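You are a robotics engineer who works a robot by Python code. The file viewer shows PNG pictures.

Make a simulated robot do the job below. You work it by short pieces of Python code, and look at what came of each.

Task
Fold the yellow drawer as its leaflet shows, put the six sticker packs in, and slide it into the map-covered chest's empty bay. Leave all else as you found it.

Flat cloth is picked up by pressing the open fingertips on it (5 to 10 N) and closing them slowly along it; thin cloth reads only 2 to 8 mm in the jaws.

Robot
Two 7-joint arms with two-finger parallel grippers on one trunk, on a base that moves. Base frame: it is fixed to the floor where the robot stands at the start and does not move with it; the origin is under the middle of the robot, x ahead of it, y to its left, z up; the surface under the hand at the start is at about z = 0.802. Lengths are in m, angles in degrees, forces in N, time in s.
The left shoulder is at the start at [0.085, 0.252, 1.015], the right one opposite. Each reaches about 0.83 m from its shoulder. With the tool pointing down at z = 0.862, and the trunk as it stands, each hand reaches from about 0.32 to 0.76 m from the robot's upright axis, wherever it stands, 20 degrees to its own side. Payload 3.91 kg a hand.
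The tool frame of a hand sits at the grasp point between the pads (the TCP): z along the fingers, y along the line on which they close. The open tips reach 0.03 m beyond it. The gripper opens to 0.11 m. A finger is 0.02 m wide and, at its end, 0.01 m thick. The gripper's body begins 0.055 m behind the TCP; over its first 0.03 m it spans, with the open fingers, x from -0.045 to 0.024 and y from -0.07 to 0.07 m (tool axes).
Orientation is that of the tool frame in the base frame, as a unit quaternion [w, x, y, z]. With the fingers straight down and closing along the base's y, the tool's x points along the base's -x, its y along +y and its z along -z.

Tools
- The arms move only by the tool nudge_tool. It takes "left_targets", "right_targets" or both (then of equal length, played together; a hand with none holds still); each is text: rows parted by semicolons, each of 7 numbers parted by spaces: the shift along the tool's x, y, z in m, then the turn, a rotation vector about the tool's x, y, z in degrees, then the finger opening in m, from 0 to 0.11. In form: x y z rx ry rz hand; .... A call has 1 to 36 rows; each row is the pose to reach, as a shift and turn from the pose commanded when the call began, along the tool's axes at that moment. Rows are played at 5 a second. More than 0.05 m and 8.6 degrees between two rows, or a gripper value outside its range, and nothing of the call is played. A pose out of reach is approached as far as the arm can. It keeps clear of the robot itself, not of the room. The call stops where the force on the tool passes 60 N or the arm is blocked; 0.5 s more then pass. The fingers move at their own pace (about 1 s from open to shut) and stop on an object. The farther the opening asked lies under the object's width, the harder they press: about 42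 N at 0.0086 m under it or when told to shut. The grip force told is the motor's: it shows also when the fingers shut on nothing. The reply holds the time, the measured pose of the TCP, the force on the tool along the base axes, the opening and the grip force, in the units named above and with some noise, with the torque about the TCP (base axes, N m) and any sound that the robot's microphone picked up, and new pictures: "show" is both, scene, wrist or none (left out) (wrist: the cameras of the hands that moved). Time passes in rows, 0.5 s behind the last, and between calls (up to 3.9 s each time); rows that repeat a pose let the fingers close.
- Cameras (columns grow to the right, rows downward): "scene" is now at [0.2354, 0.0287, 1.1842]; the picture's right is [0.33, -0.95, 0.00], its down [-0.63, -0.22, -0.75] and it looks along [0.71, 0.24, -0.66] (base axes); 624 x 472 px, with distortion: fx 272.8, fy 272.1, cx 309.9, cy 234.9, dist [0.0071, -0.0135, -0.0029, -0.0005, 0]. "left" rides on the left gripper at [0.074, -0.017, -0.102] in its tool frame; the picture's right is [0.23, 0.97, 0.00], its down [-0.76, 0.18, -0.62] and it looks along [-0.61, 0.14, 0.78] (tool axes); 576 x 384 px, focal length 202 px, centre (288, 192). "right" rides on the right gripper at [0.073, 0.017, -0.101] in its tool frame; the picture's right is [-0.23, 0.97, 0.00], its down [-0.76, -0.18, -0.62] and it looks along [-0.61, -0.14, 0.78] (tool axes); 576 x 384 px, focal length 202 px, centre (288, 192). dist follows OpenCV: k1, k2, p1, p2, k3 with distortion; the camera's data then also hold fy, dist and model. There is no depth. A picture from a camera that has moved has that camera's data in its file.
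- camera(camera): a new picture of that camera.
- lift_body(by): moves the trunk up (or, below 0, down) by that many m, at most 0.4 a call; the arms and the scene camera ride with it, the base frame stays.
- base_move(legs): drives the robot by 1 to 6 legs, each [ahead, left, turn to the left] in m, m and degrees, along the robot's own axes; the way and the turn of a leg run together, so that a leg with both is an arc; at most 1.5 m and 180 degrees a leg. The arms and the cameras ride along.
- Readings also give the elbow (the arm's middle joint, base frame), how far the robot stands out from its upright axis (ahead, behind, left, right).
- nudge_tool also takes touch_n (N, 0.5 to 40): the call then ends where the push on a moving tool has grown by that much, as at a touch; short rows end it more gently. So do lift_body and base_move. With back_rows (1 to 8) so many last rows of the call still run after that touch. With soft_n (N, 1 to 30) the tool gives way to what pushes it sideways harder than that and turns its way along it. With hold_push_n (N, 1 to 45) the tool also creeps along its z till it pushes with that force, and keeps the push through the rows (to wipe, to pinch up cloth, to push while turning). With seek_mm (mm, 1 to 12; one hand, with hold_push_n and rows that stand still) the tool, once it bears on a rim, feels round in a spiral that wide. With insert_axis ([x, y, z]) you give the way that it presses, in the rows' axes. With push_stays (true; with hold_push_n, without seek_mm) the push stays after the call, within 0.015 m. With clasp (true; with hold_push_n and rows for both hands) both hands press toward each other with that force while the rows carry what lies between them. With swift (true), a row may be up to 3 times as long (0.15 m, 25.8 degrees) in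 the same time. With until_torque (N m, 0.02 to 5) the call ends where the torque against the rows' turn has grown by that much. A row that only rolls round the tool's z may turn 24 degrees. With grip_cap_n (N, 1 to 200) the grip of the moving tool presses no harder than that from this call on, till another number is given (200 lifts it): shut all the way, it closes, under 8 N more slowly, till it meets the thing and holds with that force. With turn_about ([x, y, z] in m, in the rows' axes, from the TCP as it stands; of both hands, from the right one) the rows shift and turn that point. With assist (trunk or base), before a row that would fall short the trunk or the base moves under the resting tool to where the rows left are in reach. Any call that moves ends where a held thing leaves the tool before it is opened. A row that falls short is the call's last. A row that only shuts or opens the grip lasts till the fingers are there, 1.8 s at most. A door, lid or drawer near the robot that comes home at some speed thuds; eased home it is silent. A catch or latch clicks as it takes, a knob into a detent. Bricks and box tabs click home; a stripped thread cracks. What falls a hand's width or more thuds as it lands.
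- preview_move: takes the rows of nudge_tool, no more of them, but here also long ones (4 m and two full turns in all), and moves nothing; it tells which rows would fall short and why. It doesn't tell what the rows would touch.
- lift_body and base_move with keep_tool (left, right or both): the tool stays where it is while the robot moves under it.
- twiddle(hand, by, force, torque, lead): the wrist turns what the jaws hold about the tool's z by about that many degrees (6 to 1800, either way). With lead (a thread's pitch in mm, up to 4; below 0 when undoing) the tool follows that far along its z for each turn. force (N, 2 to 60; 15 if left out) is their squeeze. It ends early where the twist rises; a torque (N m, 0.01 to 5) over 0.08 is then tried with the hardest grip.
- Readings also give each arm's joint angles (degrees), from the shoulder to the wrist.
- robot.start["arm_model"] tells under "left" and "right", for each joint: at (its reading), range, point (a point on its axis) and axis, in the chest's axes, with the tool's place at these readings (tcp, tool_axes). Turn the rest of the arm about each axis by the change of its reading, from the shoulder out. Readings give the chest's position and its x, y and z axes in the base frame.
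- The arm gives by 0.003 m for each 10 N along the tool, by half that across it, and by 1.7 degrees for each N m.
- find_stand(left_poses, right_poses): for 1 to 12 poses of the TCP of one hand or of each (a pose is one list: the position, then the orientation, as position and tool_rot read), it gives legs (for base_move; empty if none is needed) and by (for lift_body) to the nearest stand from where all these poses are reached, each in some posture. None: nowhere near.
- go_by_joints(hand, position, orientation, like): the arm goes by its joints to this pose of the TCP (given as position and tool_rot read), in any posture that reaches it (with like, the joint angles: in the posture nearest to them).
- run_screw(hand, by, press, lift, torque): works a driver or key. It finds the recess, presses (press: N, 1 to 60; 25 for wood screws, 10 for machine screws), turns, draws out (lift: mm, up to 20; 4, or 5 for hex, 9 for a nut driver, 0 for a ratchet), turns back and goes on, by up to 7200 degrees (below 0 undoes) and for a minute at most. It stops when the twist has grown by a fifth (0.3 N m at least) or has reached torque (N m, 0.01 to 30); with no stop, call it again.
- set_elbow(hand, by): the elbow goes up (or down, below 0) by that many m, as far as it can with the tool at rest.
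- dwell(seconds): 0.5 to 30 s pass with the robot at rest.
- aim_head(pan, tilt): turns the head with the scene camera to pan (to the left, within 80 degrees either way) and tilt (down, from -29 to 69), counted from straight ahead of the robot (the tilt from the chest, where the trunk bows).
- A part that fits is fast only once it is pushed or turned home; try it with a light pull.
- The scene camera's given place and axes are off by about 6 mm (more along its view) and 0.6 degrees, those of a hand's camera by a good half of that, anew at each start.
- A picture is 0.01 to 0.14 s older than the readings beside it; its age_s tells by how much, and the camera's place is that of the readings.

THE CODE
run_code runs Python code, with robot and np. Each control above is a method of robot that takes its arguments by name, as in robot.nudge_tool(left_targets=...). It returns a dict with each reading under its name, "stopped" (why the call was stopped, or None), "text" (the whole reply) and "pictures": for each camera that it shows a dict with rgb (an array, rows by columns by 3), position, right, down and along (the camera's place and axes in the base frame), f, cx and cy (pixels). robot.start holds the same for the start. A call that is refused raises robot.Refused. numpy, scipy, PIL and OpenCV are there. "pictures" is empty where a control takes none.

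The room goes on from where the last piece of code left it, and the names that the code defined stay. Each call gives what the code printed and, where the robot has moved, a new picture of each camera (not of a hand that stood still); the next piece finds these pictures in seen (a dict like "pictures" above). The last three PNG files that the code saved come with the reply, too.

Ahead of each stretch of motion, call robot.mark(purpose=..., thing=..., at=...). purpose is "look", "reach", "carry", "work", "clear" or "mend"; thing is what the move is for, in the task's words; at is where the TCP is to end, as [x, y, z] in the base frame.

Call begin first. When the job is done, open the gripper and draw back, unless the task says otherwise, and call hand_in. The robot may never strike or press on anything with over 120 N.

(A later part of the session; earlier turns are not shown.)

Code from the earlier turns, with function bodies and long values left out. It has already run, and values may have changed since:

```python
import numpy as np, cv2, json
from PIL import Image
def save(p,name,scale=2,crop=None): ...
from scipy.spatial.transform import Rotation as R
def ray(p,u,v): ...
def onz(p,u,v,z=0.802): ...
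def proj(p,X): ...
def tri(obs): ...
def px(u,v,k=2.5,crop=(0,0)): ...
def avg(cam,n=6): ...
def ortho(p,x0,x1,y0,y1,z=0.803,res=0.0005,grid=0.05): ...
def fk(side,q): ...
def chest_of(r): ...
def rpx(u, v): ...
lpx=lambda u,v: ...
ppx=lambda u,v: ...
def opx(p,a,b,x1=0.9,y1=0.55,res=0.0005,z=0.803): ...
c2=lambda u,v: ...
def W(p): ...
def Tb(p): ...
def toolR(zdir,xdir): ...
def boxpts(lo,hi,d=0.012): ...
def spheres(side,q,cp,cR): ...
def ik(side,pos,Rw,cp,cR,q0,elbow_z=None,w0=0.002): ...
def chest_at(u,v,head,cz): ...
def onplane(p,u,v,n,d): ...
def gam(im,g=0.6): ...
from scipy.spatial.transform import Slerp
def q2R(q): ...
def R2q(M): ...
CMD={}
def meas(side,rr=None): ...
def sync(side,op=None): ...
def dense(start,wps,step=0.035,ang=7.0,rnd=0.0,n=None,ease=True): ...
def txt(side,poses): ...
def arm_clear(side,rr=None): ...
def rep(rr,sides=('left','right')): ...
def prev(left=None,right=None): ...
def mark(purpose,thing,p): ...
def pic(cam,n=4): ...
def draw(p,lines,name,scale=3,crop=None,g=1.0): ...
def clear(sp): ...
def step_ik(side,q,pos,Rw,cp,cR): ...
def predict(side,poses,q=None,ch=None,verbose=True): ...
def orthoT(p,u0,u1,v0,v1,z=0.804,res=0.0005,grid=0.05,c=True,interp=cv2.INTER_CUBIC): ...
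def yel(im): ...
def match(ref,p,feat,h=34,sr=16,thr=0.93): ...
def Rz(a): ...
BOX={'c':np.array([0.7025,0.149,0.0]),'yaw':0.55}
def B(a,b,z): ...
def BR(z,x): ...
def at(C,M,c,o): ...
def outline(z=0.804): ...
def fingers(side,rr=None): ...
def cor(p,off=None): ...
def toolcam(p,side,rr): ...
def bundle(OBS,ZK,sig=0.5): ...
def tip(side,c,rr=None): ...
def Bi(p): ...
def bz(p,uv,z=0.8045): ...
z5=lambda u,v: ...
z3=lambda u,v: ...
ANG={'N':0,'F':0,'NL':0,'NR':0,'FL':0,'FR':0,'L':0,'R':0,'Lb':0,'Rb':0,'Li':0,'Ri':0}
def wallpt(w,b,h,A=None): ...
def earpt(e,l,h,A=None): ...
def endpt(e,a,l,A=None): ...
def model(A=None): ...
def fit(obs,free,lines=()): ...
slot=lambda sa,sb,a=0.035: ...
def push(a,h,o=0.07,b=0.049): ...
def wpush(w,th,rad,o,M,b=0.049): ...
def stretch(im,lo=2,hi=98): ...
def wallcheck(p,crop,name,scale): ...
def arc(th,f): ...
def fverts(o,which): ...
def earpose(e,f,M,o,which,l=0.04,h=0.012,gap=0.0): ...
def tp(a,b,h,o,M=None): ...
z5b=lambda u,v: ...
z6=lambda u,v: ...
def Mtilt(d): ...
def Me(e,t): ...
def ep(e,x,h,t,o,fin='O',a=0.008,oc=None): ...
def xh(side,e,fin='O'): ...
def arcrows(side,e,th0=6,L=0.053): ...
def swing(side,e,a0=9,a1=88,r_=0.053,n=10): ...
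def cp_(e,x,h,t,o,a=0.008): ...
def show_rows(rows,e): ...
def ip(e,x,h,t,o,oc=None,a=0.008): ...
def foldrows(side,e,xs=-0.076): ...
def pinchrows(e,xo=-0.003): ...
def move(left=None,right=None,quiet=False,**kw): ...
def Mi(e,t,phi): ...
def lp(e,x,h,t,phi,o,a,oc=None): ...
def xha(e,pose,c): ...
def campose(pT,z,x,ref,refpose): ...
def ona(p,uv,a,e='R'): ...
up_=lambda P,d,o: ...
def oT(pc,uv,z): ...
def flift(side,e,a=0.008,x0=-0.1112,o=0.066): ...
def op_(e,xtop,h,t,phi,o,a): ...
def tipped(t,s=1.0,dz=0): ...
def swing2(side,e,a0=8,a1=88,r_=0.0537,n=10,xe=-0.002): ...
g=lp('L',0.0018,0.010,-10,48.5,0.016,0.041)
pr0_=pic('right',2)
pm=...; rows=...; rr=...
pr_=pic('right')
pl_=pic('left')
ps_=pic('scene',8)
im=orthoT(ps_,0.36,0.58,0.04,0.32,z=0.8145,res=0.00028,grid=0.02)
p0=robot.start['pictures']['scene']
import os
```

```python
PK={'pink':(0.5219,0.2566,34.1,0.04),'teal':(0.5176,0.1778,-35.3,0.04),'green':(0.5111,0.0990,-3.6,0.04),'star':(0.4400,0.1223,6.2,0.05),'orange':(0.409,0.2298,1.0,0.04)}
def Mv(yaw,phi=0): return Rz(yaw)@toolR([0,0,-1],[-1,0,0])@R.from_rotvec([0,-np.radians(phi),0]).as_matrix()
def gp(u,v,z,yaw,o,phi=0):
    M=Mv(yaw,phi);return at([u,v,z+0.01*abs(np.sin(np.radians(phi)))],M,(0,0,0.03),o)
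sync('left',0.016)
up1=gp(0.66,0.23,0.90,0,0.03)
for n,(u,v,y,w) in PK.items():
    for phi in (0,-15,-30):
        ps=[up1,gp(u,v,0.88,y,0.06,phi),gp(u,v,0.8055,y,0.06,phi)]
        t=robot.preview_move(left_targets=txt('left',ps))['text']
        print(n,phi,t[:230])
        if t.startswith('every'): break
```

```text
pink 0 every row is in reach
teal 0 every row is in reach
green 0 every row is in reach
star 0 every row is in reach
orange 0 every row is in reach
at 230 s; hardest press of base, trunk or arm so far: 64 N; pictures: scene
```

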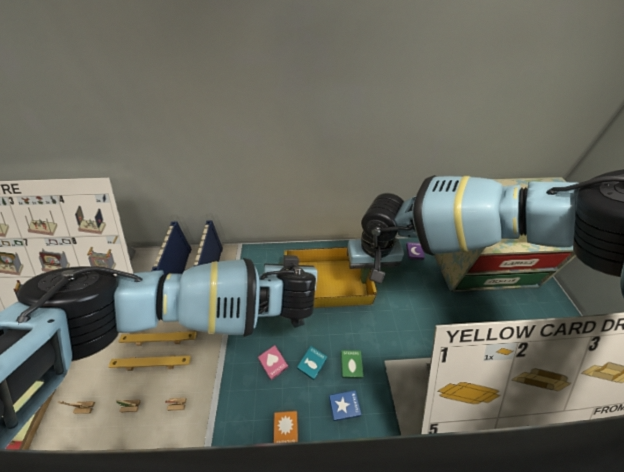

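```python
def Mp(beta,yaw=0): return Rz(yaw)@toolR([0,0,-1],[0,1,0])@R.from_rotvec([0,-np.radians(beta),0]).as_matrix()
def pp(u,v,z,beta,o,yaw=0): return at([u,v,z],Mp(beta,yaw),(0.01,0,0.03),o)
pm=meas('left');CMD['left']=(pm[0]+[0,0.002,-0.0012],pm[1],0.016)
s=CMD['left'];zt=s[1][:,2]
u_,v_,y_,w_=PK['pink']
wL=[(s[0]-zt*0.012+[0,-0.001,0.003],s[1],0.02),(s[0]-zt*0.085+[0,0,0.006],s[1],0.022),gp(0.60,0.245,0.885,15,0.045,22),gp(u_+0.008,v_,0.86,y_,0.062,3),gp(u_,v_,0.835,y_,0.062),gp(u_,v_,0.8055,y_,0.062)]
sync('right',0.0);s=CMD['right'];up_=lambda P,d,o:(P[0]+[0,0,d],P[1],o)
hovP=pp(0.771,-0.088,0.848,30,0.104)
sl=Slerp([0,1],R.from_matrix([s[1],hovP[1]]))
r1=[up_(s,0.0,0.016),up_(s,0.003,0.018)]
wR=[up_(s,0.066,0.018),at([0.725,0.0,0.885],sl(0.3).as_matrix(),(0,0,.03),0.04),at([0.755,-0.055,0.875],sl(0.8).as_matrix(),(0,0,.03),0.09),hovP]
rowsR=r1+dense(r1[-1],wR,step=0.03,ang=7.0,rnd=0.008)
rowsL=dense(CMD['left'],wL,step=0.03,ang=7.0,rnd=0.008,n=len(rowsR))
print(len(rowsR),len(dense(CMD['left'],wL,step=0.03,ang=7.0,rnd=0.008)))
qL,spL,_=predict('left',rowsL);qR,spR,_=predict('right',rowsR)
def a2a(spL,spR):
    n=max(len(spL),len(spR));spL=spL+[spL[-1]]*(n-len(spL));spR=spR+[spR[-1]]*(n-len(spR))
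    return np.round([(np.linalg.norm(a[3:,None,:3]-b[None,3:,:3],axis=2)-a[3:,None,3]-b[None,3:,3]).min() for a,b in zip(spL,spR)],3)
print(a2a(spL,spR))
for i in range(0,len(rowsR),2): print(i,clear(spR[i]))
gP=pp(0.773,-0.112,0.8045,30,0.104)
predict('right',rowsR+dense(hovP,[gP],step=0.02))
prev(left=rowsL,right=rowsR);prev(right=[rowsR[5],rowsR[10],hovP,gP])
```

```text
20 16
pred left [  58.   23.  -74.  113.   47. -101.  114.] elbow [0.447 0.553 0.986] err 0.0001 {'leaf': 0.126, 'chest': 0.3, 'blue': 0.103, 'other': 0.106, 'wall': 0.132, 'side': 0.589, 'table': 0.025}
pred right [ 105.   20. -122.   64.  -98.   81.  -41.] elbow [ 0.549 -0.141  1.192] err 0.0001 {'leaf': 0.056, 'chest': 0.066, 'blue': 0.29, 'other': 0.443, 'wall': -0.011, 'side': 0.205, 'table': 0.079}
[0.038 0.042 0.048 0.059 0.068 0.065 0.063 0.065 0.068 0.075 0.086 0.097 0.111 0.127 0.145 0.166 0.19  0.213 0.228 0.232]
0 {'leaf': 0.056, 'chest': 0.066, 'blue': 0.29, 'other': 0.443, 'wall': 0.083, 'side': 0.221, 'table': 0.079}
2 {'leaf': 0.065, 'chest': 0.072, 'blue': 0.29, 'other': 0.443, 'wall': 0.083, 'side': 0.217, 'table': 0.096}
4 {'leaf': 0.089, 'chest': 0.096, 'blue': 0.298, 'other': 0.445, 'wall': 0.082, 'side': 0.206, 'table': 0.145}
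6 {'leaf': 0.096, 'chest': 0.101, 'blue': 0.309, 'other': 0.456, 'wall': 0.071, 'side': 0.206, 'table': 0.15}
8 {'leaf': 0.102, 'chest': 0.103, 'blue': 0.32, 'other': 0.467, 'wall': 0.059, 'side': 0.208, 'table': 0.154}
10 {'leaf': 0.101, 'chest': 0.1, 'blue': 0.31, 'other': 0.461, 'wall': 0.046, 'side': 0.215, 'table': 0.149}
12 {'leaf': 0.099, 'chest': 0.098, 'blue': 0.304, 'other': 0.453, 'wall': 0.032, 'side': 0.224, 'table': 0.145}
14 {'leaf': 0.095, 'chest': 0.098, 'blue': 0.302, 'other': 0.452, 'wall': 0.019, 'side': 0.235, 'table': 0.141}
16 {'leaf': 0.087, 'chest': 0.091, 'blue': 0.312, 'other': 0.463, 'wall': 0.005, 'side': 0.246, 'table': 0.128}
18 {'leaf': 0.075, 'chest': 0.077, 'blue': 0.332, 'other': 0.486, 'wall': -0.009, 'side': 0.255, 'table': 0.109}
pred right [ 100.   20. -124.   58. -100.   76.  -44.] elbow [ 0.545 -0.14   1.163] err 0.0001 {'leaf': 0.048, 'chest': 0.045, 'blue': 0.29, 'other': 0.443, 'wall': -0.013, 'side': 0.205, 'table': 0.062}
every row is in reach
every row is in reach
at 230 s; hardest press of base, trunk or arm so far: 64 N; pictures: scene
```

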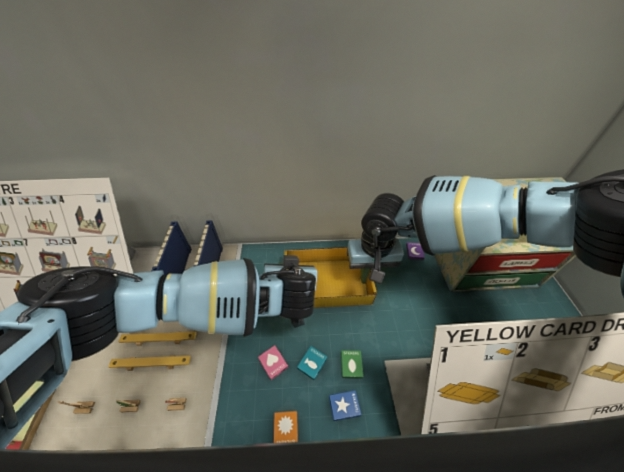

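```python
wL=wL[:-2]+[gp(u_,v_,0.832,y_,0.062)]
rowsL=dense(CMD['left'],wL,step=0.03,ang=7.0,rnd=0.008,n=len(rowsR))
mark('reach','sticker packs (pink, purple)',gp(u_,v_,0.8055,y_,0.062)[0])
rr=move(left=rowsL,right=rowsR)
print(CMD['left'][0]-meas('left')[0],CMD['right'][0]-meas('right')[0])
pl_=pic('left');pr_=pic('right');ps_=pic('scene')
def packlines(u,v,y,z=0.8145): return [[np.array([u,v,z])+Rz(y)@np.array([a,b,0]) for a,b in[(.025,.02),(.025,-.02),(-.025,-.02),(-.025,.02),(.025,.02)]]]
PL=sum([packlines(u,v,y+(90 if w>0.045 else 0)) for u,v,y,w in PK.values()],[])+packlines(0.793,-0.116,-8)
draw(pl_,PL,'l.png',scale=2,g=0.8);draw(pr_,PL+[[np.array([0.856,v,0.802]) for v in(-0.2,0.1)]],'r.png',scale=2,g=0.6)
draw(ps_,model(),'s.png',scale=5,crop=(250,200,470,340),g=0.7)
```

```text
t 234.6 stopped: None
  left p [0.5208 0.2552 0.857 ] z [ 0.015 -0.    -1.   ] x [-0.826 -0.564 -0.012] F [-0.3 -0.2 -0.1] T [ 0.01 -0.02  0.01] open 0.0623 g 0.1
     q [67.2, 23.8, -80.7, 116.2, 53.5, -98.1, 120.9] elbow [0.479 0.558 1.021] {'leaf': 0.143, 'chest': 0.37, 'blue': 0.149, 'other': 0.1, 'wall': 0.25, 'side': 0.629, 'table': 0.1}
  right p [ 0.7731 -0.0815  0.8799] z [-0.004 -0.503 -0.865] x [-0.001  0.865 -0.503] F [ 0.4 -0.   0.7] T [-0.01 -0.01 -0.01] open 0.1042 g 0.1
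     q [104.5, 19.6, -122.0, 63.5, -98.4, 81.6, -41.8] elbow [ 0.55  -0.139  1.191] {'leaf': 0.072, 'chest': 0.076, 'blue': 0.335, 'other': 0.491, 'wall': -0.013, 'side': 0.258, 'table': 0.106}
  >> left joints allow a turn about the tool's z of: [310.0, -70.0]
  >> right joints allow a turn about the tool's z of: [210.0, -130.0]
  >> hardest press of base, trunk or arm so far: 64 N
  >> stops so far: 2
[0.0011 0.0014 0.005 ] [-0.0021 -0.0002 -0.0009]
at 235 s; hardest press of base, trunk or arm so far: 64 N; pictures: scene, right, left, l.png, r.png, s.png
```

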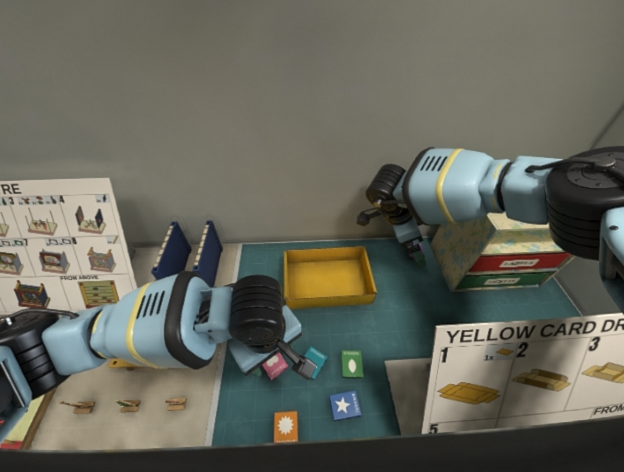

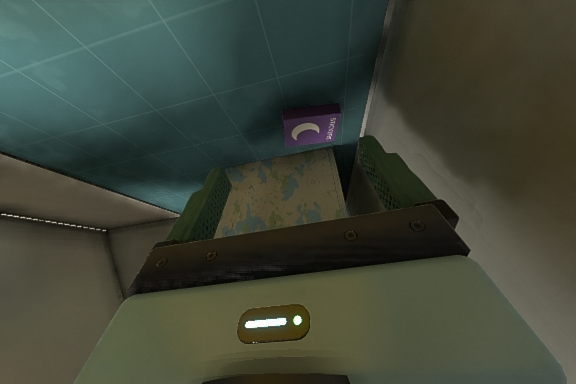

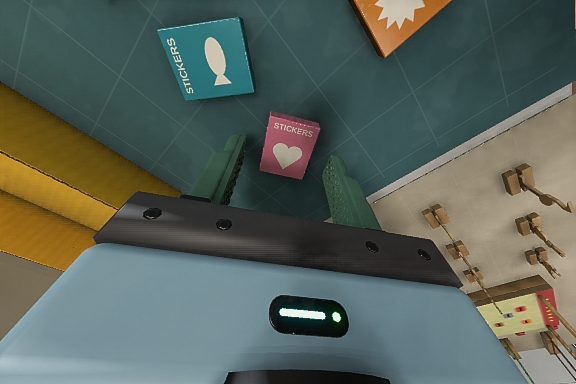

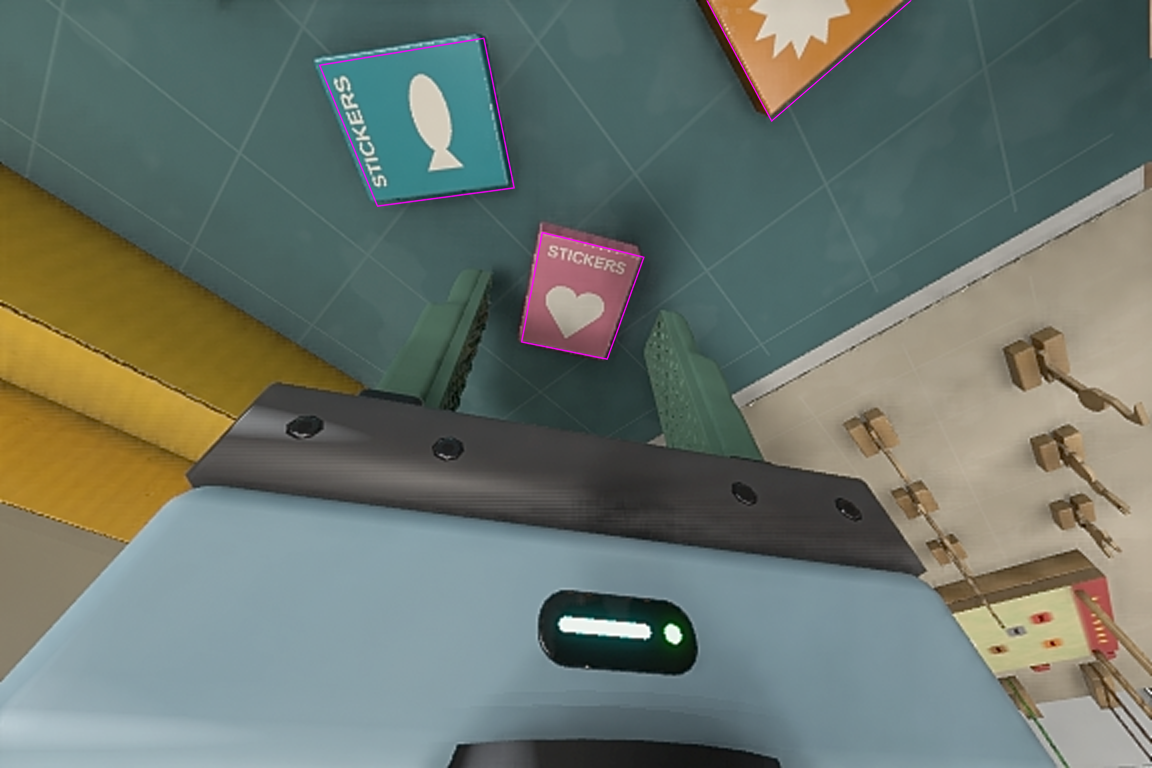

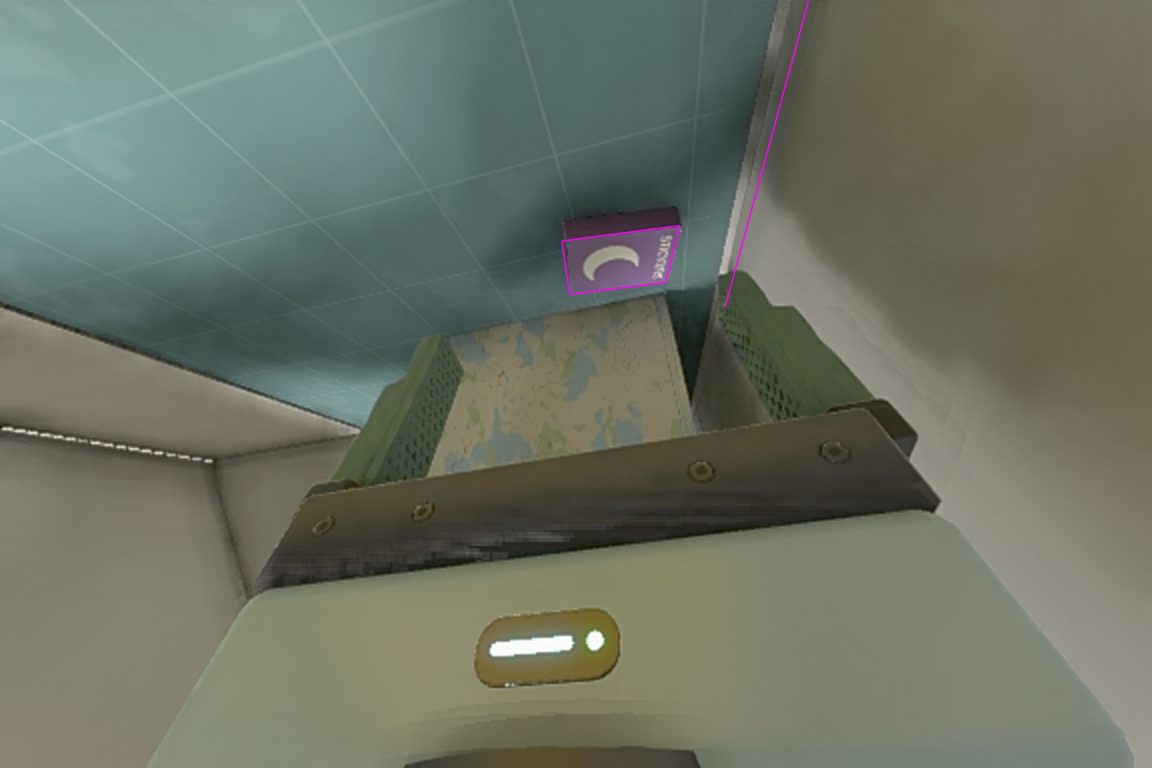

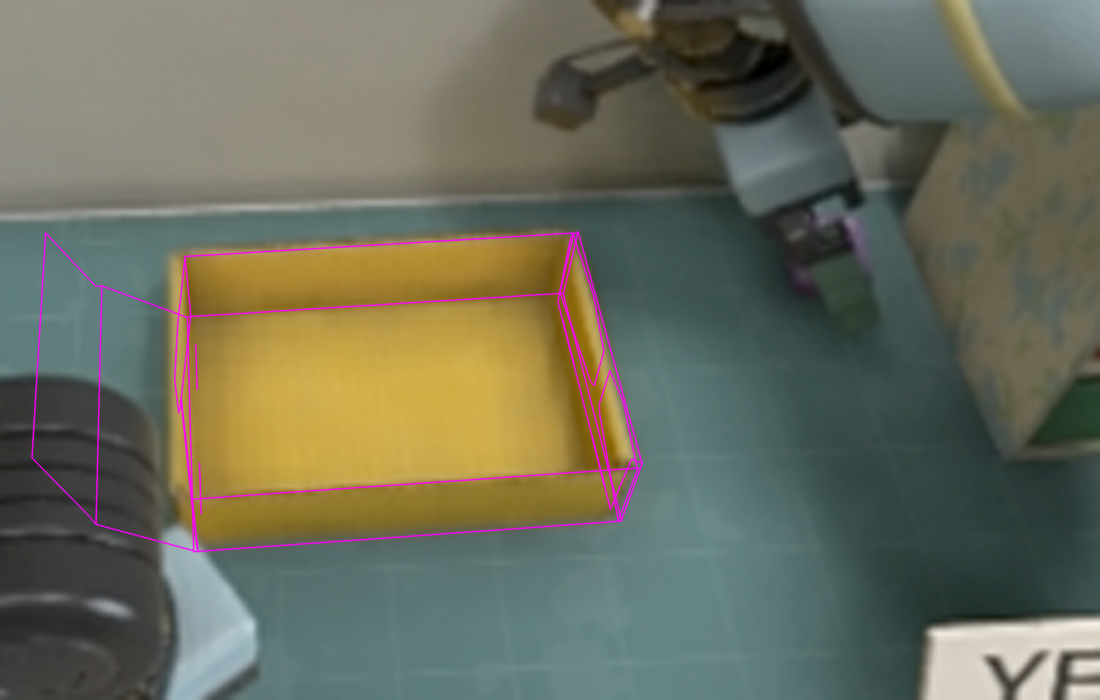

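```python
sync('left',0.062);sync('right',0.104)
gP=pp(0.773,-0.112,0.8048,30,0.104);gK=gp(u_,v_,0.8055,y_,0.062)
rowsR=dense(CMD['right'],[gP],step=0.014);n=len(rowsR)
rowsL=dense(CMD['left'],[gK],n=n)
cl_=lambda P,o,k=1:[(P[0],P[1],o)]*k
rr=move(left=rowsL+cl_(gK,0.036,4),right=rowsR+cl_(gP,0.08)+cl_(gP,0.06)+cl_(gP,0.046,2))
pr_=pic('right',2);draw(pr_,[],'r.png',scale=2,g=0.6)
ps_=pic('scene',6);draw(ps_,[],'s.png',scale=7,crop=(270,230,400,320),g=0.8)
```

```text
t 237.6 stopped: None
  left p [0.5215 0.2563 0.8359] z [ 0.007  0.004 -1.   ] x [-0.832 -0.555 -0.008] F [-0.2 -0.5  0.1] T [ 0.03  0.02 -0.03] open 0.0393 g 16.5
     q [65.6, 24.1, -81.8, 113.8, 51.7, -95.6, 118.8] elbow [0.47  0.562 1.017] {'leaf': 0.149, 'chest': 0.371, 'blue': 0.142, 'other': 0.098, 'wall': 0.248, 'side': 0.631, 'table': 0.079}
  right p [ 0.7729 -0.1048  0.8345] z [ 0.006 -0.494 -0.869] x [ 0.003  0.869 -0.494] F [ 0.6 -0.2  0.8] T [-0.03  0.    0.03] open 0.0494 g 13.3
     q [99.4, 19.9, -122.8, 58.5, -100.5, 76.3, -43.5] elbow [ 0.545 -0.141  1.162] {'leaf': 0.047, 'chest': 0.044, 'blue': 0.359, 'other': 0.516, 'wall': -0.012, 'side': 0.256, 'table': 0.061}
  >> left_mean force: [-0.43, -0.02, 0.19]
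  >> right_mean force: [0.59, -0.05, 0.63]
  >> left joints allow a turn about the tool's z of: [310.0, -70.0]
  >> right joints allow a turn about the tool's z of: [220.0, -120.0]
  >> hardest press of base, trunk or arm so far: 64 N
  >> stops so far: 2
at 238 s; hardest press of base, trunk or arm so far: 64 N; pictures: scene, right, left, r.png, s.png
```

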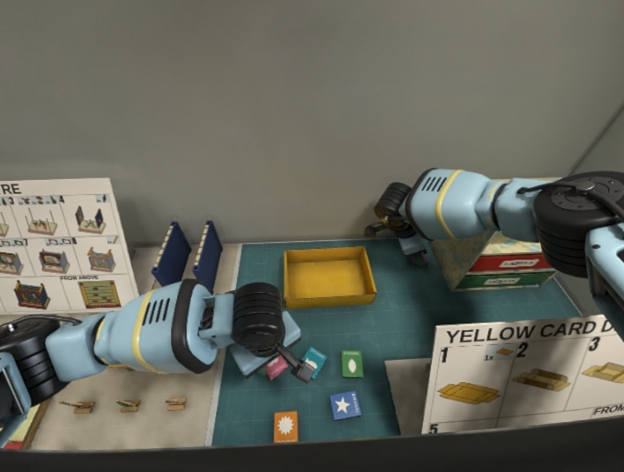

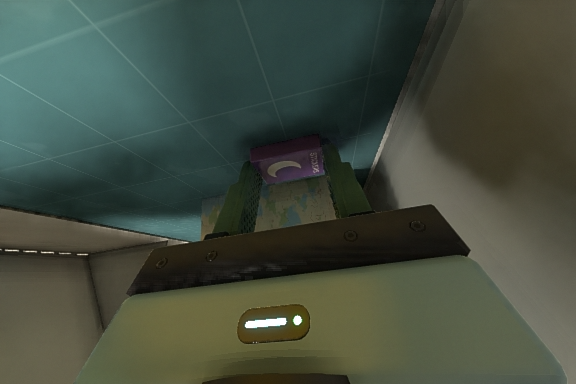

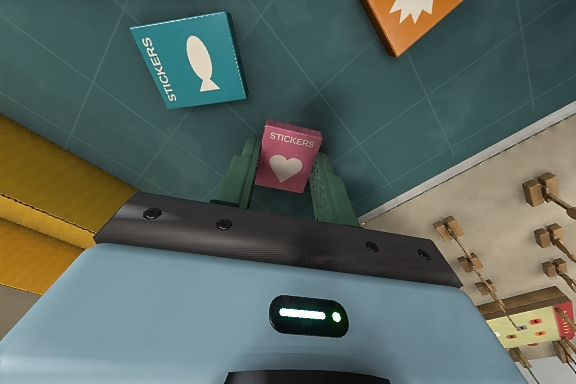

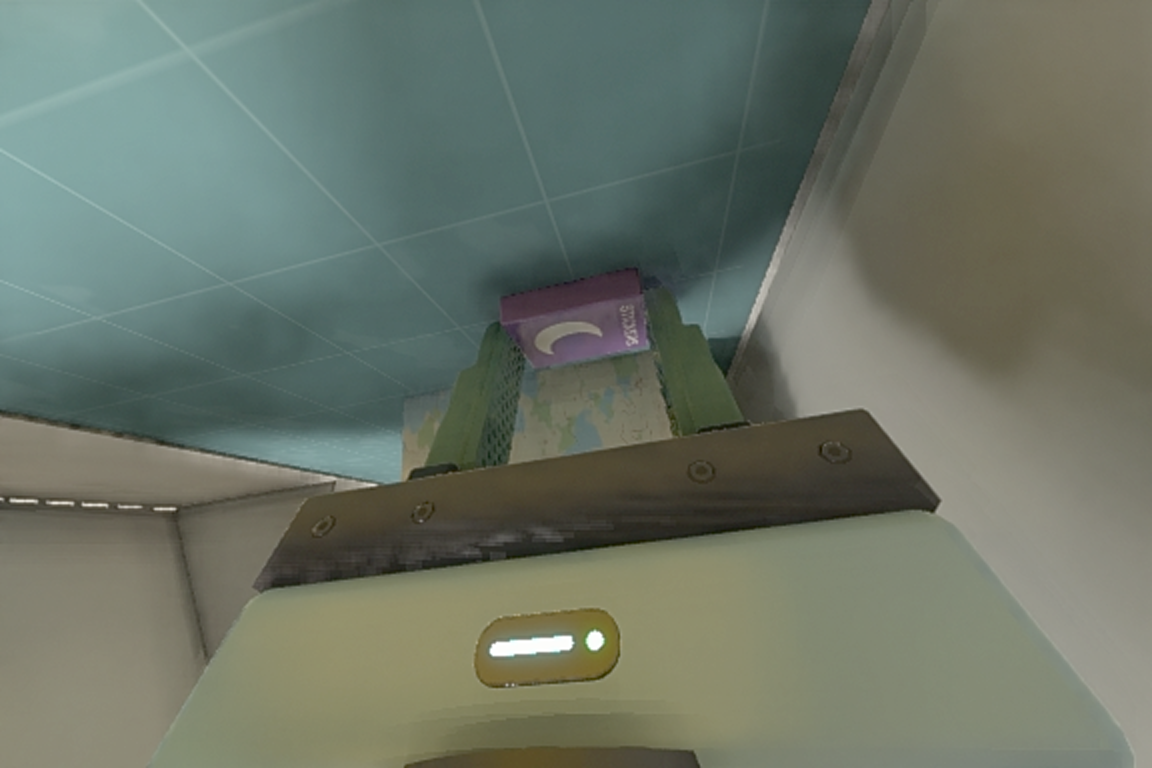

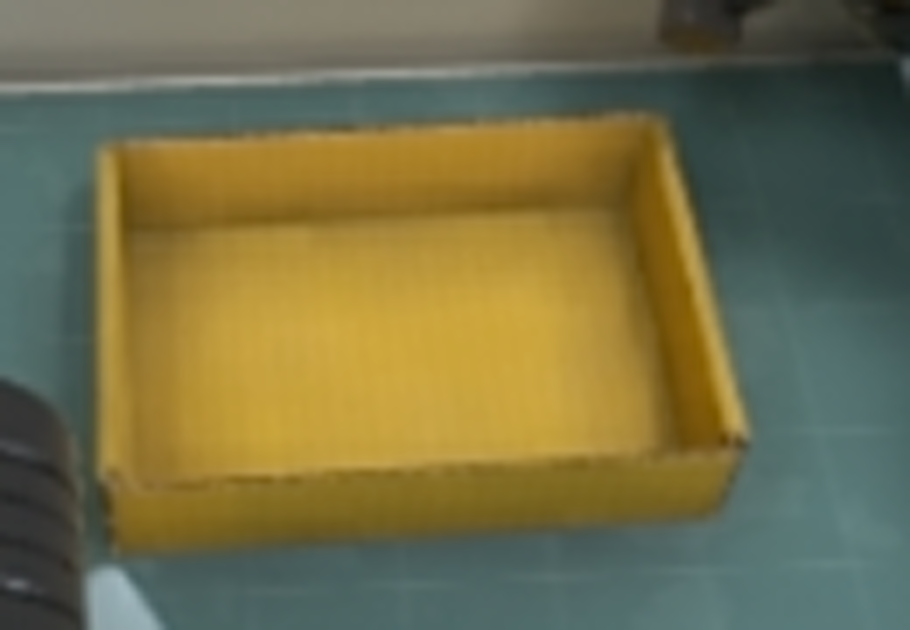

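```python
c7=(270,230);pc=cor(ps_)
C={}
for nm,uv,z in[('FL',(97,148),.856),('FR',(665,113),.856),('NR',(748,440),.856),('NL',(103,472),.856),('nl',(113,555),.803),('nr',(720,517),.803),('fl',(125,230),.8045),('fr',(620,205),.8045)]:
    C[nm]=oT(pc,px(*uv,7,c7),z);print(nm,C[nm],Bi(C[nm]).round(4))
cen=(C['FL']+C['FR']+C['NR']+C['NL'])/4;d=C['FL']+C['NL']-C['FR']-C['NR'];print(cen,np.degrees(np.arctan2(-d[0],d[1])))
```

```text
FL [0.7722 0.2363 0.856 ] [0.0674 0.1063 0.856 ]
FR [0.7786 0.0306 0.856 ] [ 0.0677 -0.0995  0.856 ]
NR [0.6437 0.0288 0.856 ] [-0.0673 -0.0973  0.856 ]
NL [0.6422 0.2323 0.856 ] [-0.0628  0.1061  0.856 ]
nl [0.6408 0.2326 0.803 ] [-0.0641  0.1065  0.803 ]
nr [0.6448 0.0283 0.803 ] [-0.0661 -0.0978  0.803 ]
fl [0.7733 0.2294 0.8045] [0.0683 0.0993 0.8045]
fr [0.7761 0.0406 0.8045] [ 0.0654 -0.0895  0.8045]
[0.7092 0.132  0.856 ] 1.1135293331051568
at 238 s; hardest press of base, trunk or arm so far: 64 N; pictures: none, as the robot has not moved
```

```python
BOX['c']=np.array([0.709,0.1315,0]);BOX['yaw']=1.1;ANG.update(L=90,Lb=90,Li=90)
SP={'purple':(0.013,-0.066),'pink':(0.031,0.051),'teal':(0.031,-0.008),'green':(-0.033,0.052),'star':(-0.037,-0.045),'orange':(-0.033,0.006)}
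t_=B(0.013,-0.062,0);o=0.046
wR=[pp(0.771,-0.108,0.862,30,o),pp(0.75,-0.04,0.884,30,o,0.5),pp(t_[0],t_[1],0.882,30,o,1.1),pp(t_[0],t_[1],0.84,30,o,1.1),pp(t_[0],t_[1],0.8073,30,o,1.1)]
rowsR=dense(CMD['right'],wR,step=0.028,rnd=0.008);n=len(rowsR)
rowsR+=cl_(rowsR[-1],0.058,2)
wait=gp(0.575,0.255,0.88,10,0.036)
rowsL=dense(CMD['left'],[gp(u_,v_,0.86,y_-4,0.036),wait],rnd=0.01,n=len(rowsR))
qL,spL,_=predict('left',rowsL);qR,spR,_=predict('right',rowsR);print(a2a(spL,spR))
for p,M,o in rowsR: print((p+M@[0.01,0,0.03]).round(4),o)
mark('carry','purple sticker pack',rowsR[-1][0])
rr=move(left=rowsL,right=rowsR)
ps_=pic('scene',2);draw(ps_,[],'s.png',scale=5,crop=(250,180,470,340),g=0.8)
```

```text
pred left [ 77.  23. -78. 110.  64. -99.  93.] elbow [0.509 0.555 1.067] err 0.0001 {'leaf': 0.146, 'chest': 0.351, 'blue': 0.125, 'other': 0.098, 'wall': 0.208, 'side': 0.631, 'table': 0.084}
pred right [  98.    2. -120.   61.  -98.   85.  -28.] elbow [ 0.556 -0.04   1.156] err 0.0001 {'leaf': 0.045, 'chest': 0.048, 'blue': 0.177, 'other': 0.33, 'wall': -0.013, 'side': 0.242, 'table': 0.065}
[0.239 0.244 0.24  0.222 0.202 0.18  0.157 0.134 0.107 0.083 0.076 0.062 0.05  0.043 0.04  0.039]
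[ 0.7726 -0.1111  0.8175] 0.046
[ 0.7717 -0.1093  0.843 ] 0.046
[ 0.7689 -0.1012  0.8633] 0.046
[ 0.7619 -0.0787  0.8715] 0.046
[ 0.7547 -0.0554  0.879 ] 0.046
[ 0.748  -0.0315  0.8837] 0.046
[ 0.7419 -0.0067  0.8834] 0.046
[0.7358 0.0182 0.8829] 0.046
[0.7297 0.043  0.8825] 0.046
[0.7242 0.0656 0.8798] 0.046
[0.7232 0.0698 0.8584] 0.046
[0.7232 0.0698 0.8329] 0.046
[0.7232 0.0698 0.815 ] 0.046
[0.7232 0.0698 0.8073] 0.046
[0.7232 0.0698 0.8073] 0.058
[0.7232 0.0698 0.8073] 0.058
t 241.3 stopped: None
  left p [0.5755 0.2551 0.9096] z [ 0.004  0.    -1.   ] x [-0.984 -0.175 -0.004] F [0.2 0.9 0. ] T [-0.02 -0.04  0.03] open 0.0393 g 16.0
     q [76.9, 23.0, -78.0, 110.4, 64.0, -98.7, 92.7] elbow [0.507 0.553 1.069] {'leaf': 0.173, 'chest': 0.351, 'blue': 0.125, 'other': 0.12, 'wall': 0.208, 'side': 0.636, 'table': 0.153}
  right p [0.7237 0.078  0.838 ] z [ 0.012 -0.498 -0.867] x [-0.015  0.867 -0.498] F [-0.3  0.2  0. ] T [ 0.05  0.03 -0.01] open 0.0582 g 0.1
     q [98.2, 2.1, -120.5, 60.5, -97.6, 85.2, -27.7] elbow [ 0.558 -0.039  1.156] {'leaf': 0.044, 'chest': 0.154, 'blue': 0.176, 'other': 0.331, 'wall': 0.038, 'side': 0.349, 'table': 0.063}
  >> left joints allow a turn about the tool's z of: [270.0, -90.0]
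  >> right joints allow a turn about the tool's z of: [200.0, -140.0]
  >> hardest press of base, trunk or arm so far: 64 N
  >> stops so far: 2
at 241 s; hardest press of base, trunk or arm so far: 64 N; pictures: scene, right, left, s.png
```

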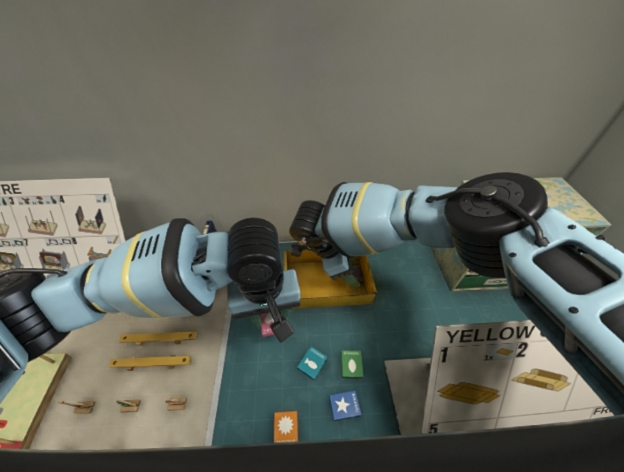

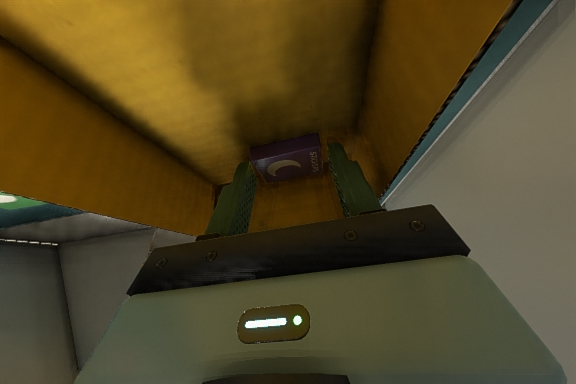

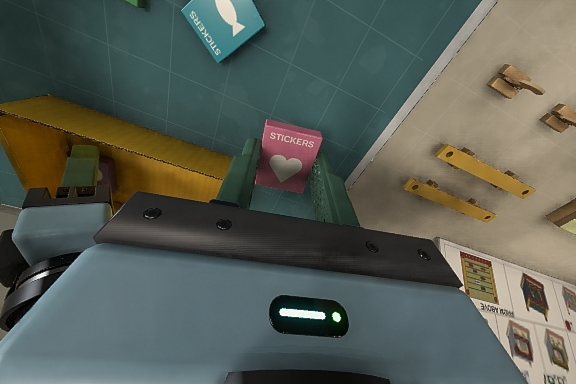

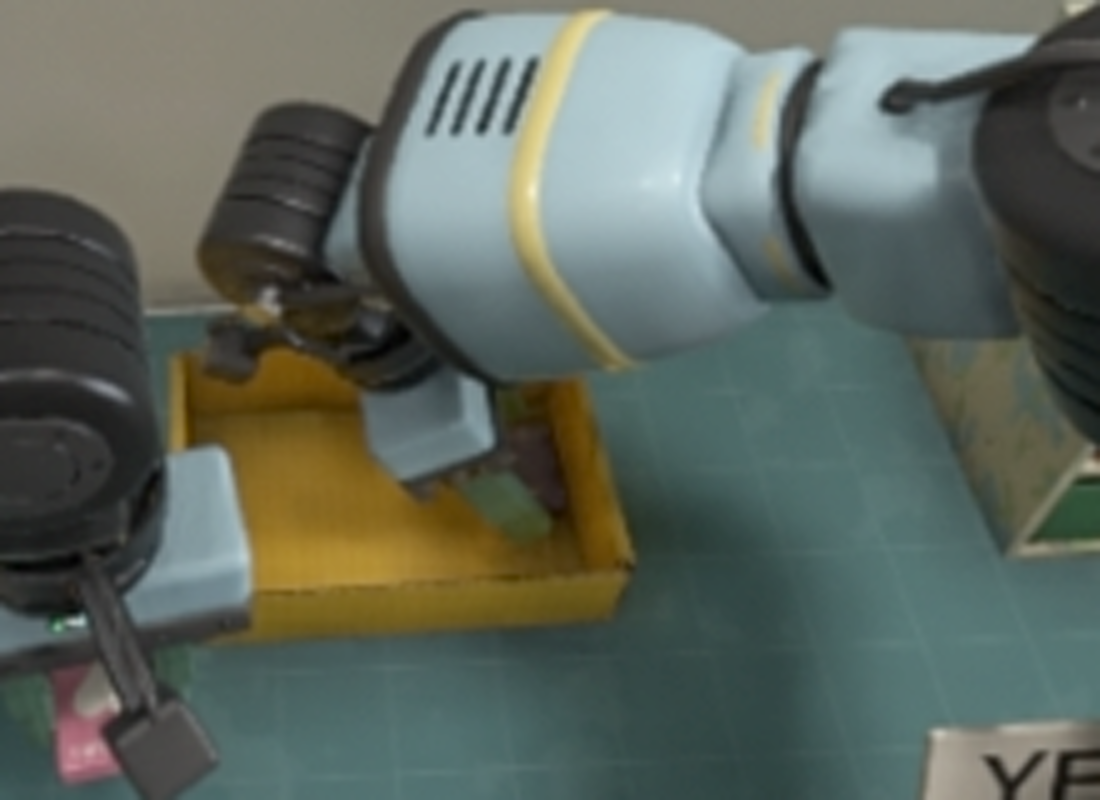

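```python
s=CMD['right'];WAIT=gp(0.635,-0.105,1.05,0,0.03,12)
sl=Slerp([0,1],R.from_matrix([s[1],WAIT[1]]))
wR=[up_(s,0.07,0.058),at([0.695,0.0,0.945],sl(0.25).as_matrix(),(0,0,.03),0.05),at([0.655,-0.07,1.01],sl(0.65).as_matrix(),(0,0,.03),0.04),WAIT]
rowsR=dense(s,wR,step=0.04,ang=7.8,rnd=0.012)
def place_rows(start,name,o,z=0.8075,via=None,step=0.036):
    t_=B(*SP[name],0);y=BOX['yaw']
    wps=(via or [])+[gp(t_[0]-0.012,t_[1],0.883,y,o),gp(t_[0],t_[1],0.862,y,o),gp(t_[0],t_[1],z,y,o)]
    return dense(start,wps,step=step,rnd=0.008)
rl=place_rows(CMD['left'],'pink',0.036,step=0.03)
rowsL=[CMD['left']]*6+rl+cl_(rl[-1],0.047,2)
print(len(rowsR),len(rowsL))
qL,spL,_=predict('left',rowsL);qR,spR,_=predict('right',rowsR);print(a2a(spL,spR))
for p,M,o in rl: q=Bi(p+M@[0,0,0.03]);print(q.round(4),o)
prev(left=rowsL,right=rowsR)
```

```text
16 19
pred left [ 82.  -3. -80.  49.  64. -82.  53.] elbow [0.531 0.404 1.084] err 0.0 {'leaf': 0.168, 'chest': 0.269, 'blue': 0.118, 'other': 0.121, 'wall': 0.05, 'side': 0.561, 'table': 0.08}
pred right [ 135.   63. -115.  121.  -89.   78. -124.] elbow [ 0.387 -0.337  1.291] err 0.0001 {'leaf': 0.056, 'chest': 0.099, 'blue': 0.177, 'other': 0.331, 'wall': 0.038, 'side': 0.061, 'table': 0.083}
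[0.046 0.061 0.068 0.054 0.049 0.058 0.066 0.081 0.105 0.131 0.138 0.145 0.158 0.181 0.202 0.214 0.218 0.218 0.218]
[-0.12    0.1203  0.8802] 0.036
[-0.0967  0.1087  0.8807] 0.036
[-0.0734  0.0971  0.8812] 0.036
[-0.0502  0.0856  0.8816] 0.036
[-0.0269  0.074   0.8821] 0.036
[-0.0036  0.0625  0.8825] 0.036
[0.0182 0.0525 0.8799] 0.036
[0.03   0.051  0.8592] 0.036
[0.031  0.051  0.8335] 0.036
[0.031  0.051  0.8153] 0.036
[0.031  0.051  0.8075] 0.036
every row is in reach
at 241 s; hardest press of base, trunk or arm so far: 64 N; pictures: scene
```

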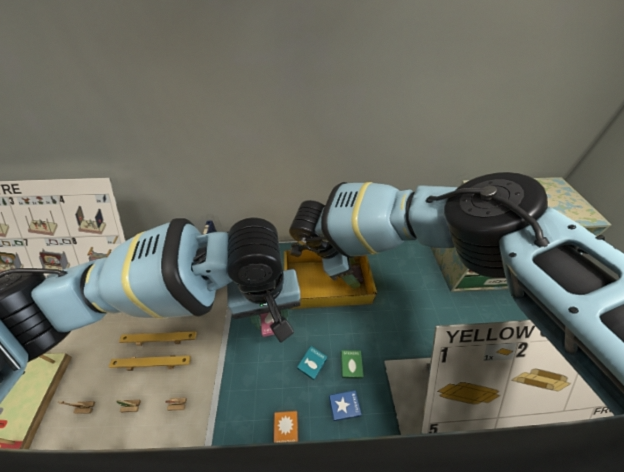

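```python
WAIT=gp(0.65,-0.095,1.04,0,0.03,10);sl=Slerp([0,1],R.from_matrix([s[1],WAIT[1]]))
wR=[up_(s,0.07,0.058),at([0.695,0.0,0.945],sl(0.25).as_matrix(),(0,0,.03),0.05),at([0.665,-0.065,1.005],sl(0.65).as_matrix(),(0,0,.03),0.04),WAIT]
rowsR=dense(s,wR,step=0.04,ang=7.8,rnd=0.012)
mark('carry','pink sticker pack',rowsL[-1][0])
rr=move(left=rowsL,right=rowsR)
print(CMD['left'][0]-meas('left')[0])
RW=pic('right',8);draw(RW,[],'r.png',scale=2,g=0.7)
pl_=pic('left',2);draw(pl_,[],'l.png',scale=2,g=0.7)
```

```text
t 246.1 stopped: None
  left p [0.7388 0.1815 0.8403] z [ 0.006  0.006 -1.   ] x [-1.    -0.02  -0.006] F [-0.4 -0.8  0.7] T [0.   0.02 0.02] open 0.0471 g 0.0
     q [82.2, -3.1, -80.7, 49.2, 64.3, -81.9, 53.4] elbow [0.528 0.405 1.085] {'leaf': 0.23, 'chest': 0.268, 'blue': 0.119, 'other': 0.226, 'wall': 0.05, 'side': 0.56, 'table': 0.081}
  right p [ 0.6424 -0.0965  1.0699] z [ 0.178  0.005 -0.984] x [-0.984  0.    -0.178] F [-0.2 -0.2  0. ] T [ 0.01  0.03 -0.01] open 0.03 g 0.1
     q [131.8, 59.9, -113.6, 117.1, -88.0, 76.8, -124.7] elbow [ 0.405 -0.327  1.287] {'leaf': 0.093, 'chest': 0.097, 'blue': 0.477, 'other': 0.599, 'wall': 0.162, 'side': 0.072, 'table': 0.312}
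  >> left_mean force: [-0.15, 0.3, 0.13]
  >> right_mean force: [-0.1, 0.0, -0.4]
  >> left joints allow a turn about the tool's z of: [220.0, -120.0]
  >> right joints allow a turn about the tool's z of: [290.0, -40.0]
  >> hardest press of base, trunk or arm so far: 64 N
  >> stops so far: 2
[ 0.0002  0.0016 -0.0028]
at 246 s; hardest press of base, trunk or arm so far: 64 N; pictures: scene, right, left, r.png, l.png
```

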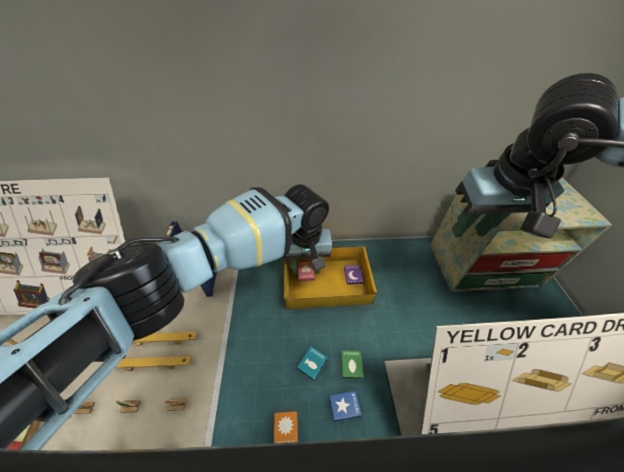

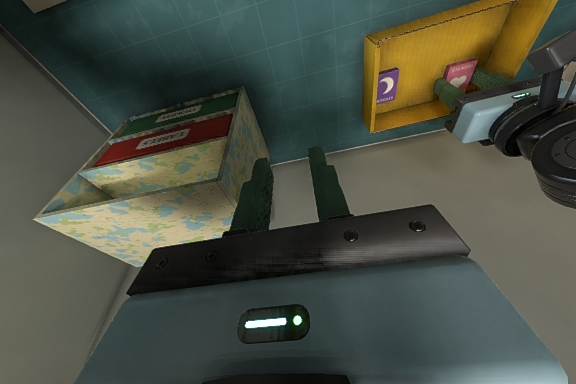

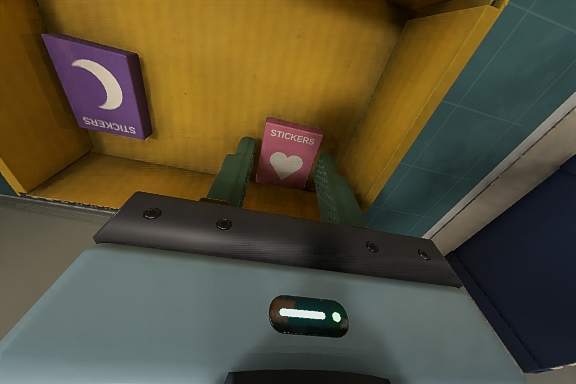

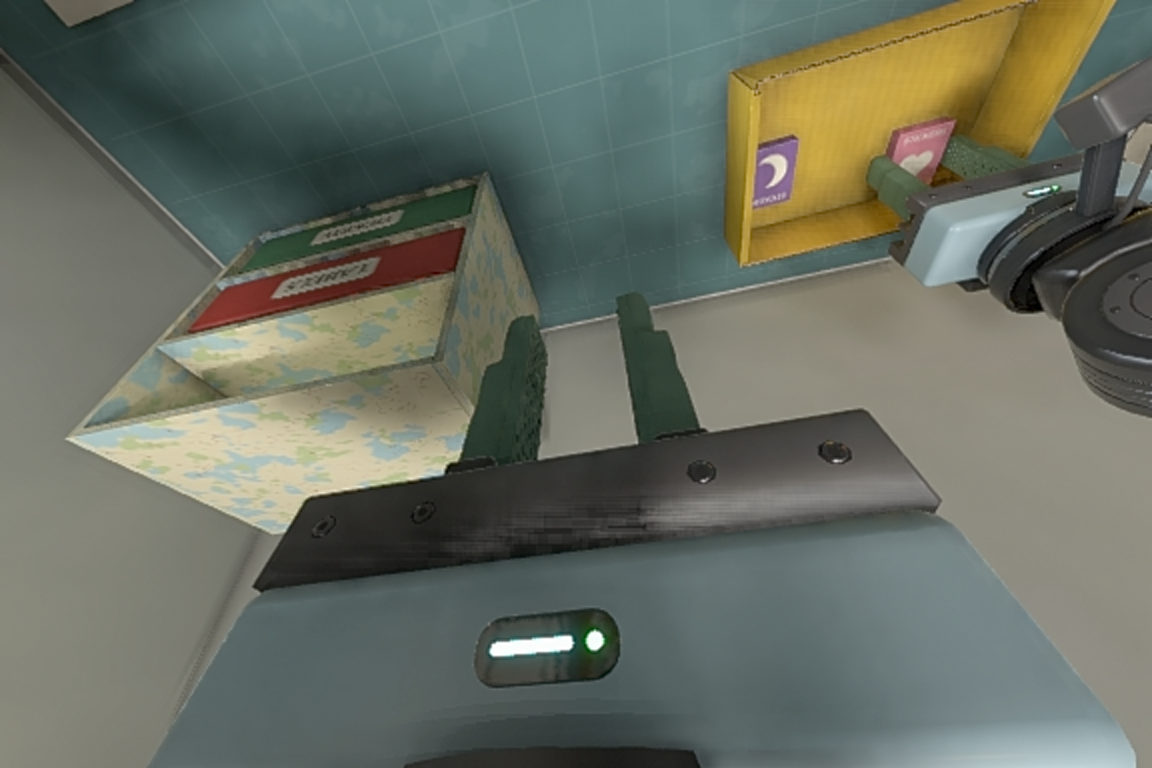

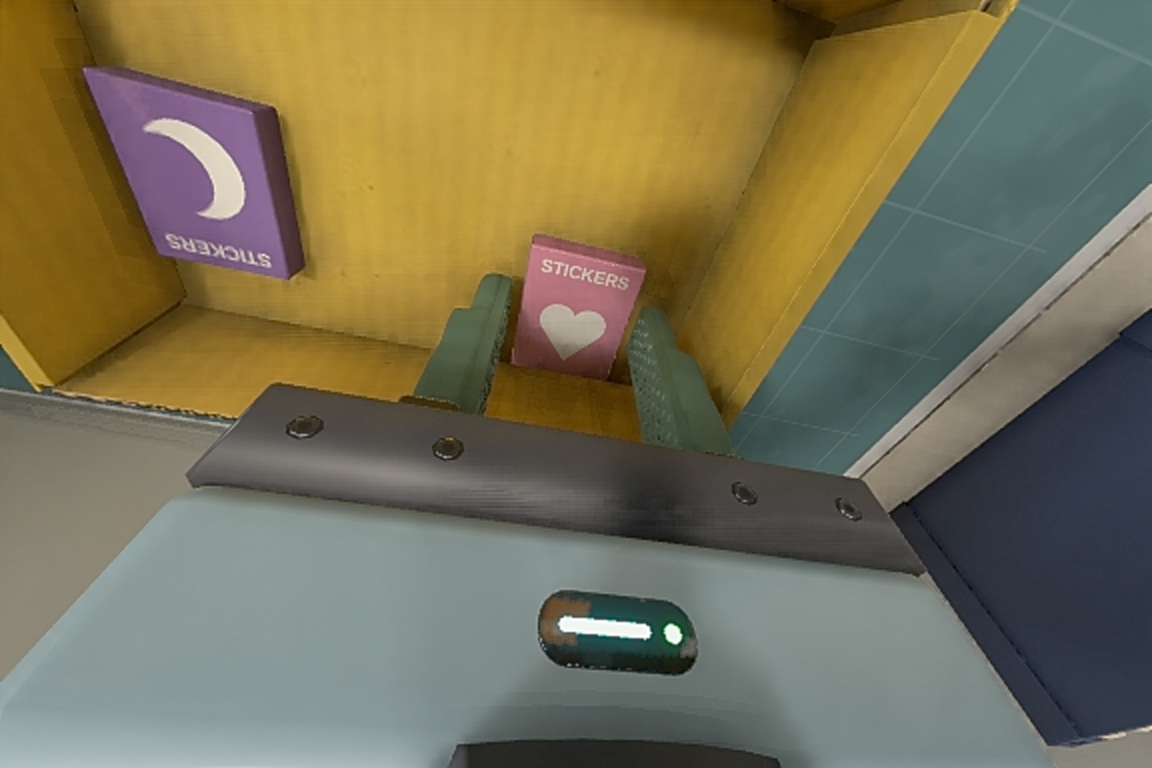

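```python
pc=cor(pl_)
pu=[Bi(oT(pc,px(*uv,2),0.816)) for uv in[(275,108),(288,279),(83,68),(160,254)]];pk=[Bi(oT(pc,px(*uv,2),0.816)) for uv in[(531,244),(645,268),(511,363)]]
print(np.round(pu,4),np.round(pk,4))
SP['teal']=(0.031,float((max(pu[0][1],pu[1][1])+pk[0][1])/2));print(SP['teal'])
def fetch(name):
    u,v,y,w=PK[name];s=CMD['left'];T0=s[0]+s[1]@[0,0,.03];y0=BOX['yaw'];o0=s[2];oo=w+0.022
    d=np.array([u,v])-T0[:2];L=np.linalg.norm(d);d/=L
    a1=T0[:2]+d*0.012;a2=np.array([u,v])-d*0.035
    wps=[gp(T0[0],T0[1],0.85,y0,o0),gp(*a1,0.877,y0,o0+0.002),gp(*a2,0.872,y0+(y-y0)*0.85,oo),gp(u,v,0.835,y,oo),gp(u,v,0.8052,y,oo)]
    rows=dense(s,wps,step=0.038,ang=7.5,rnd=0.008);rows+=cl_(rows[-1],w-0.004,2)
    _,_,mn=predict('left',rows,verbose=False)
    mark('reach',name+' sticker pack',rows[-1][0])
    rr=move(left=rows,quiet=True);print(name,'rows',len(rows),mn,'| at',meas('left')[0].round(4),'open',rr['left_opening'],'g',rr['left_grasp_force'],'F',rr['left_contact_force'],rr['stopped'])
    return (not rr['stopped']) and abs(rr['left_opening']-w)<0.0035 and rr['left_grasp_force']>6
def put(name,z=0.8055):
    u,v,y,w=PK[name];o=w-0.004;t_=B(*SP[name],0);d=t_[:2]-[u,v];d/=np.linalg.norm(d);y0=BOX['yaw']
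    via=[gp(u,v,0.835,y,o),gp(*(np.array([u,v])+d*0.04),0.878,y+(y0-y)*0.2,o)]
    rl=place_rows(CMD['left'],name,o,z=z,via=via);rows=rl+cl_(rl[-1],w+0.006,1)
    mark('carry',name+' sticker pack',rows[-1][0])
    rr=move(left=rows,quiet=True);print(name,'rows',len(rows),'| at',Bi(meas('left')[0]).round(4),'open',rr['left_opening'],'F',rr['left_contact_force'],rr['stopped'],[l for l in rr['text'].split('\n') if l.startswith('heard')])
    return not rr['stopped'] and np.linalg.norm(rr['left_contact_force'])<6
ok=fetch('teal') and put('teal')
pl0_=pic('left',1);draw(pl0_,[],'l0.png',scale=2,g=0.7)
ok=ok and fetch('green') and put('green');print(ok)
pl_=pic('left',2);draw(pl_,[],'l.png',scale=2,g=0.7)
```

```text
[[-0.0149 -0.0443  0.816 ]
 [ 0.0369 -0.0506  0.816 ]
 [-0.0128 -0.0899  0.816 ]
 [ 0.0371 -0.0898  0.816 ]] [[0.0057 0.0289 0.816 ]
 [0.005  0.0682 0.816 ]
 [0.0552 0.0291 0.816 ]]
(0.031, -0.007666709415756701)
teal rows 13 {'leaf': 0.096, 'chest': 0.266, 'blue': 0.125, 'other': 0.166, 'wall': 0.05, 'side': 0.557, 'table': 0.078} | at [0.5165 0.1768 0.8359] open 0.0395 g 15.2 F [0.0, 0.7, -0.1] None
teal rows 13 | at [ 0.0305 -0.0072  0.8363] open 0.0463 F [0.5, -0.2, -0.2] None []
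green rows 13 {'leaf': 0.029, 'chest': 0.2, 'blue': 0.15, 'other': 0.223, 'wall': 0.049, 'side': 0.476, 'table': 0.078} | at [0.5117 0.1003 0.8349] open 0.0392 g 16.5 F [0.8, -0.5, -0.2] None
green rows 12 | at [-0.0338  0.0534  0.837 ] open 0.046 F [-0.2, 0.6, 0.6] None []
True
at 259 s; hardest press of base, trunk or arm so far: 64 N; pictures: scene, left, l0.png, l.png
```

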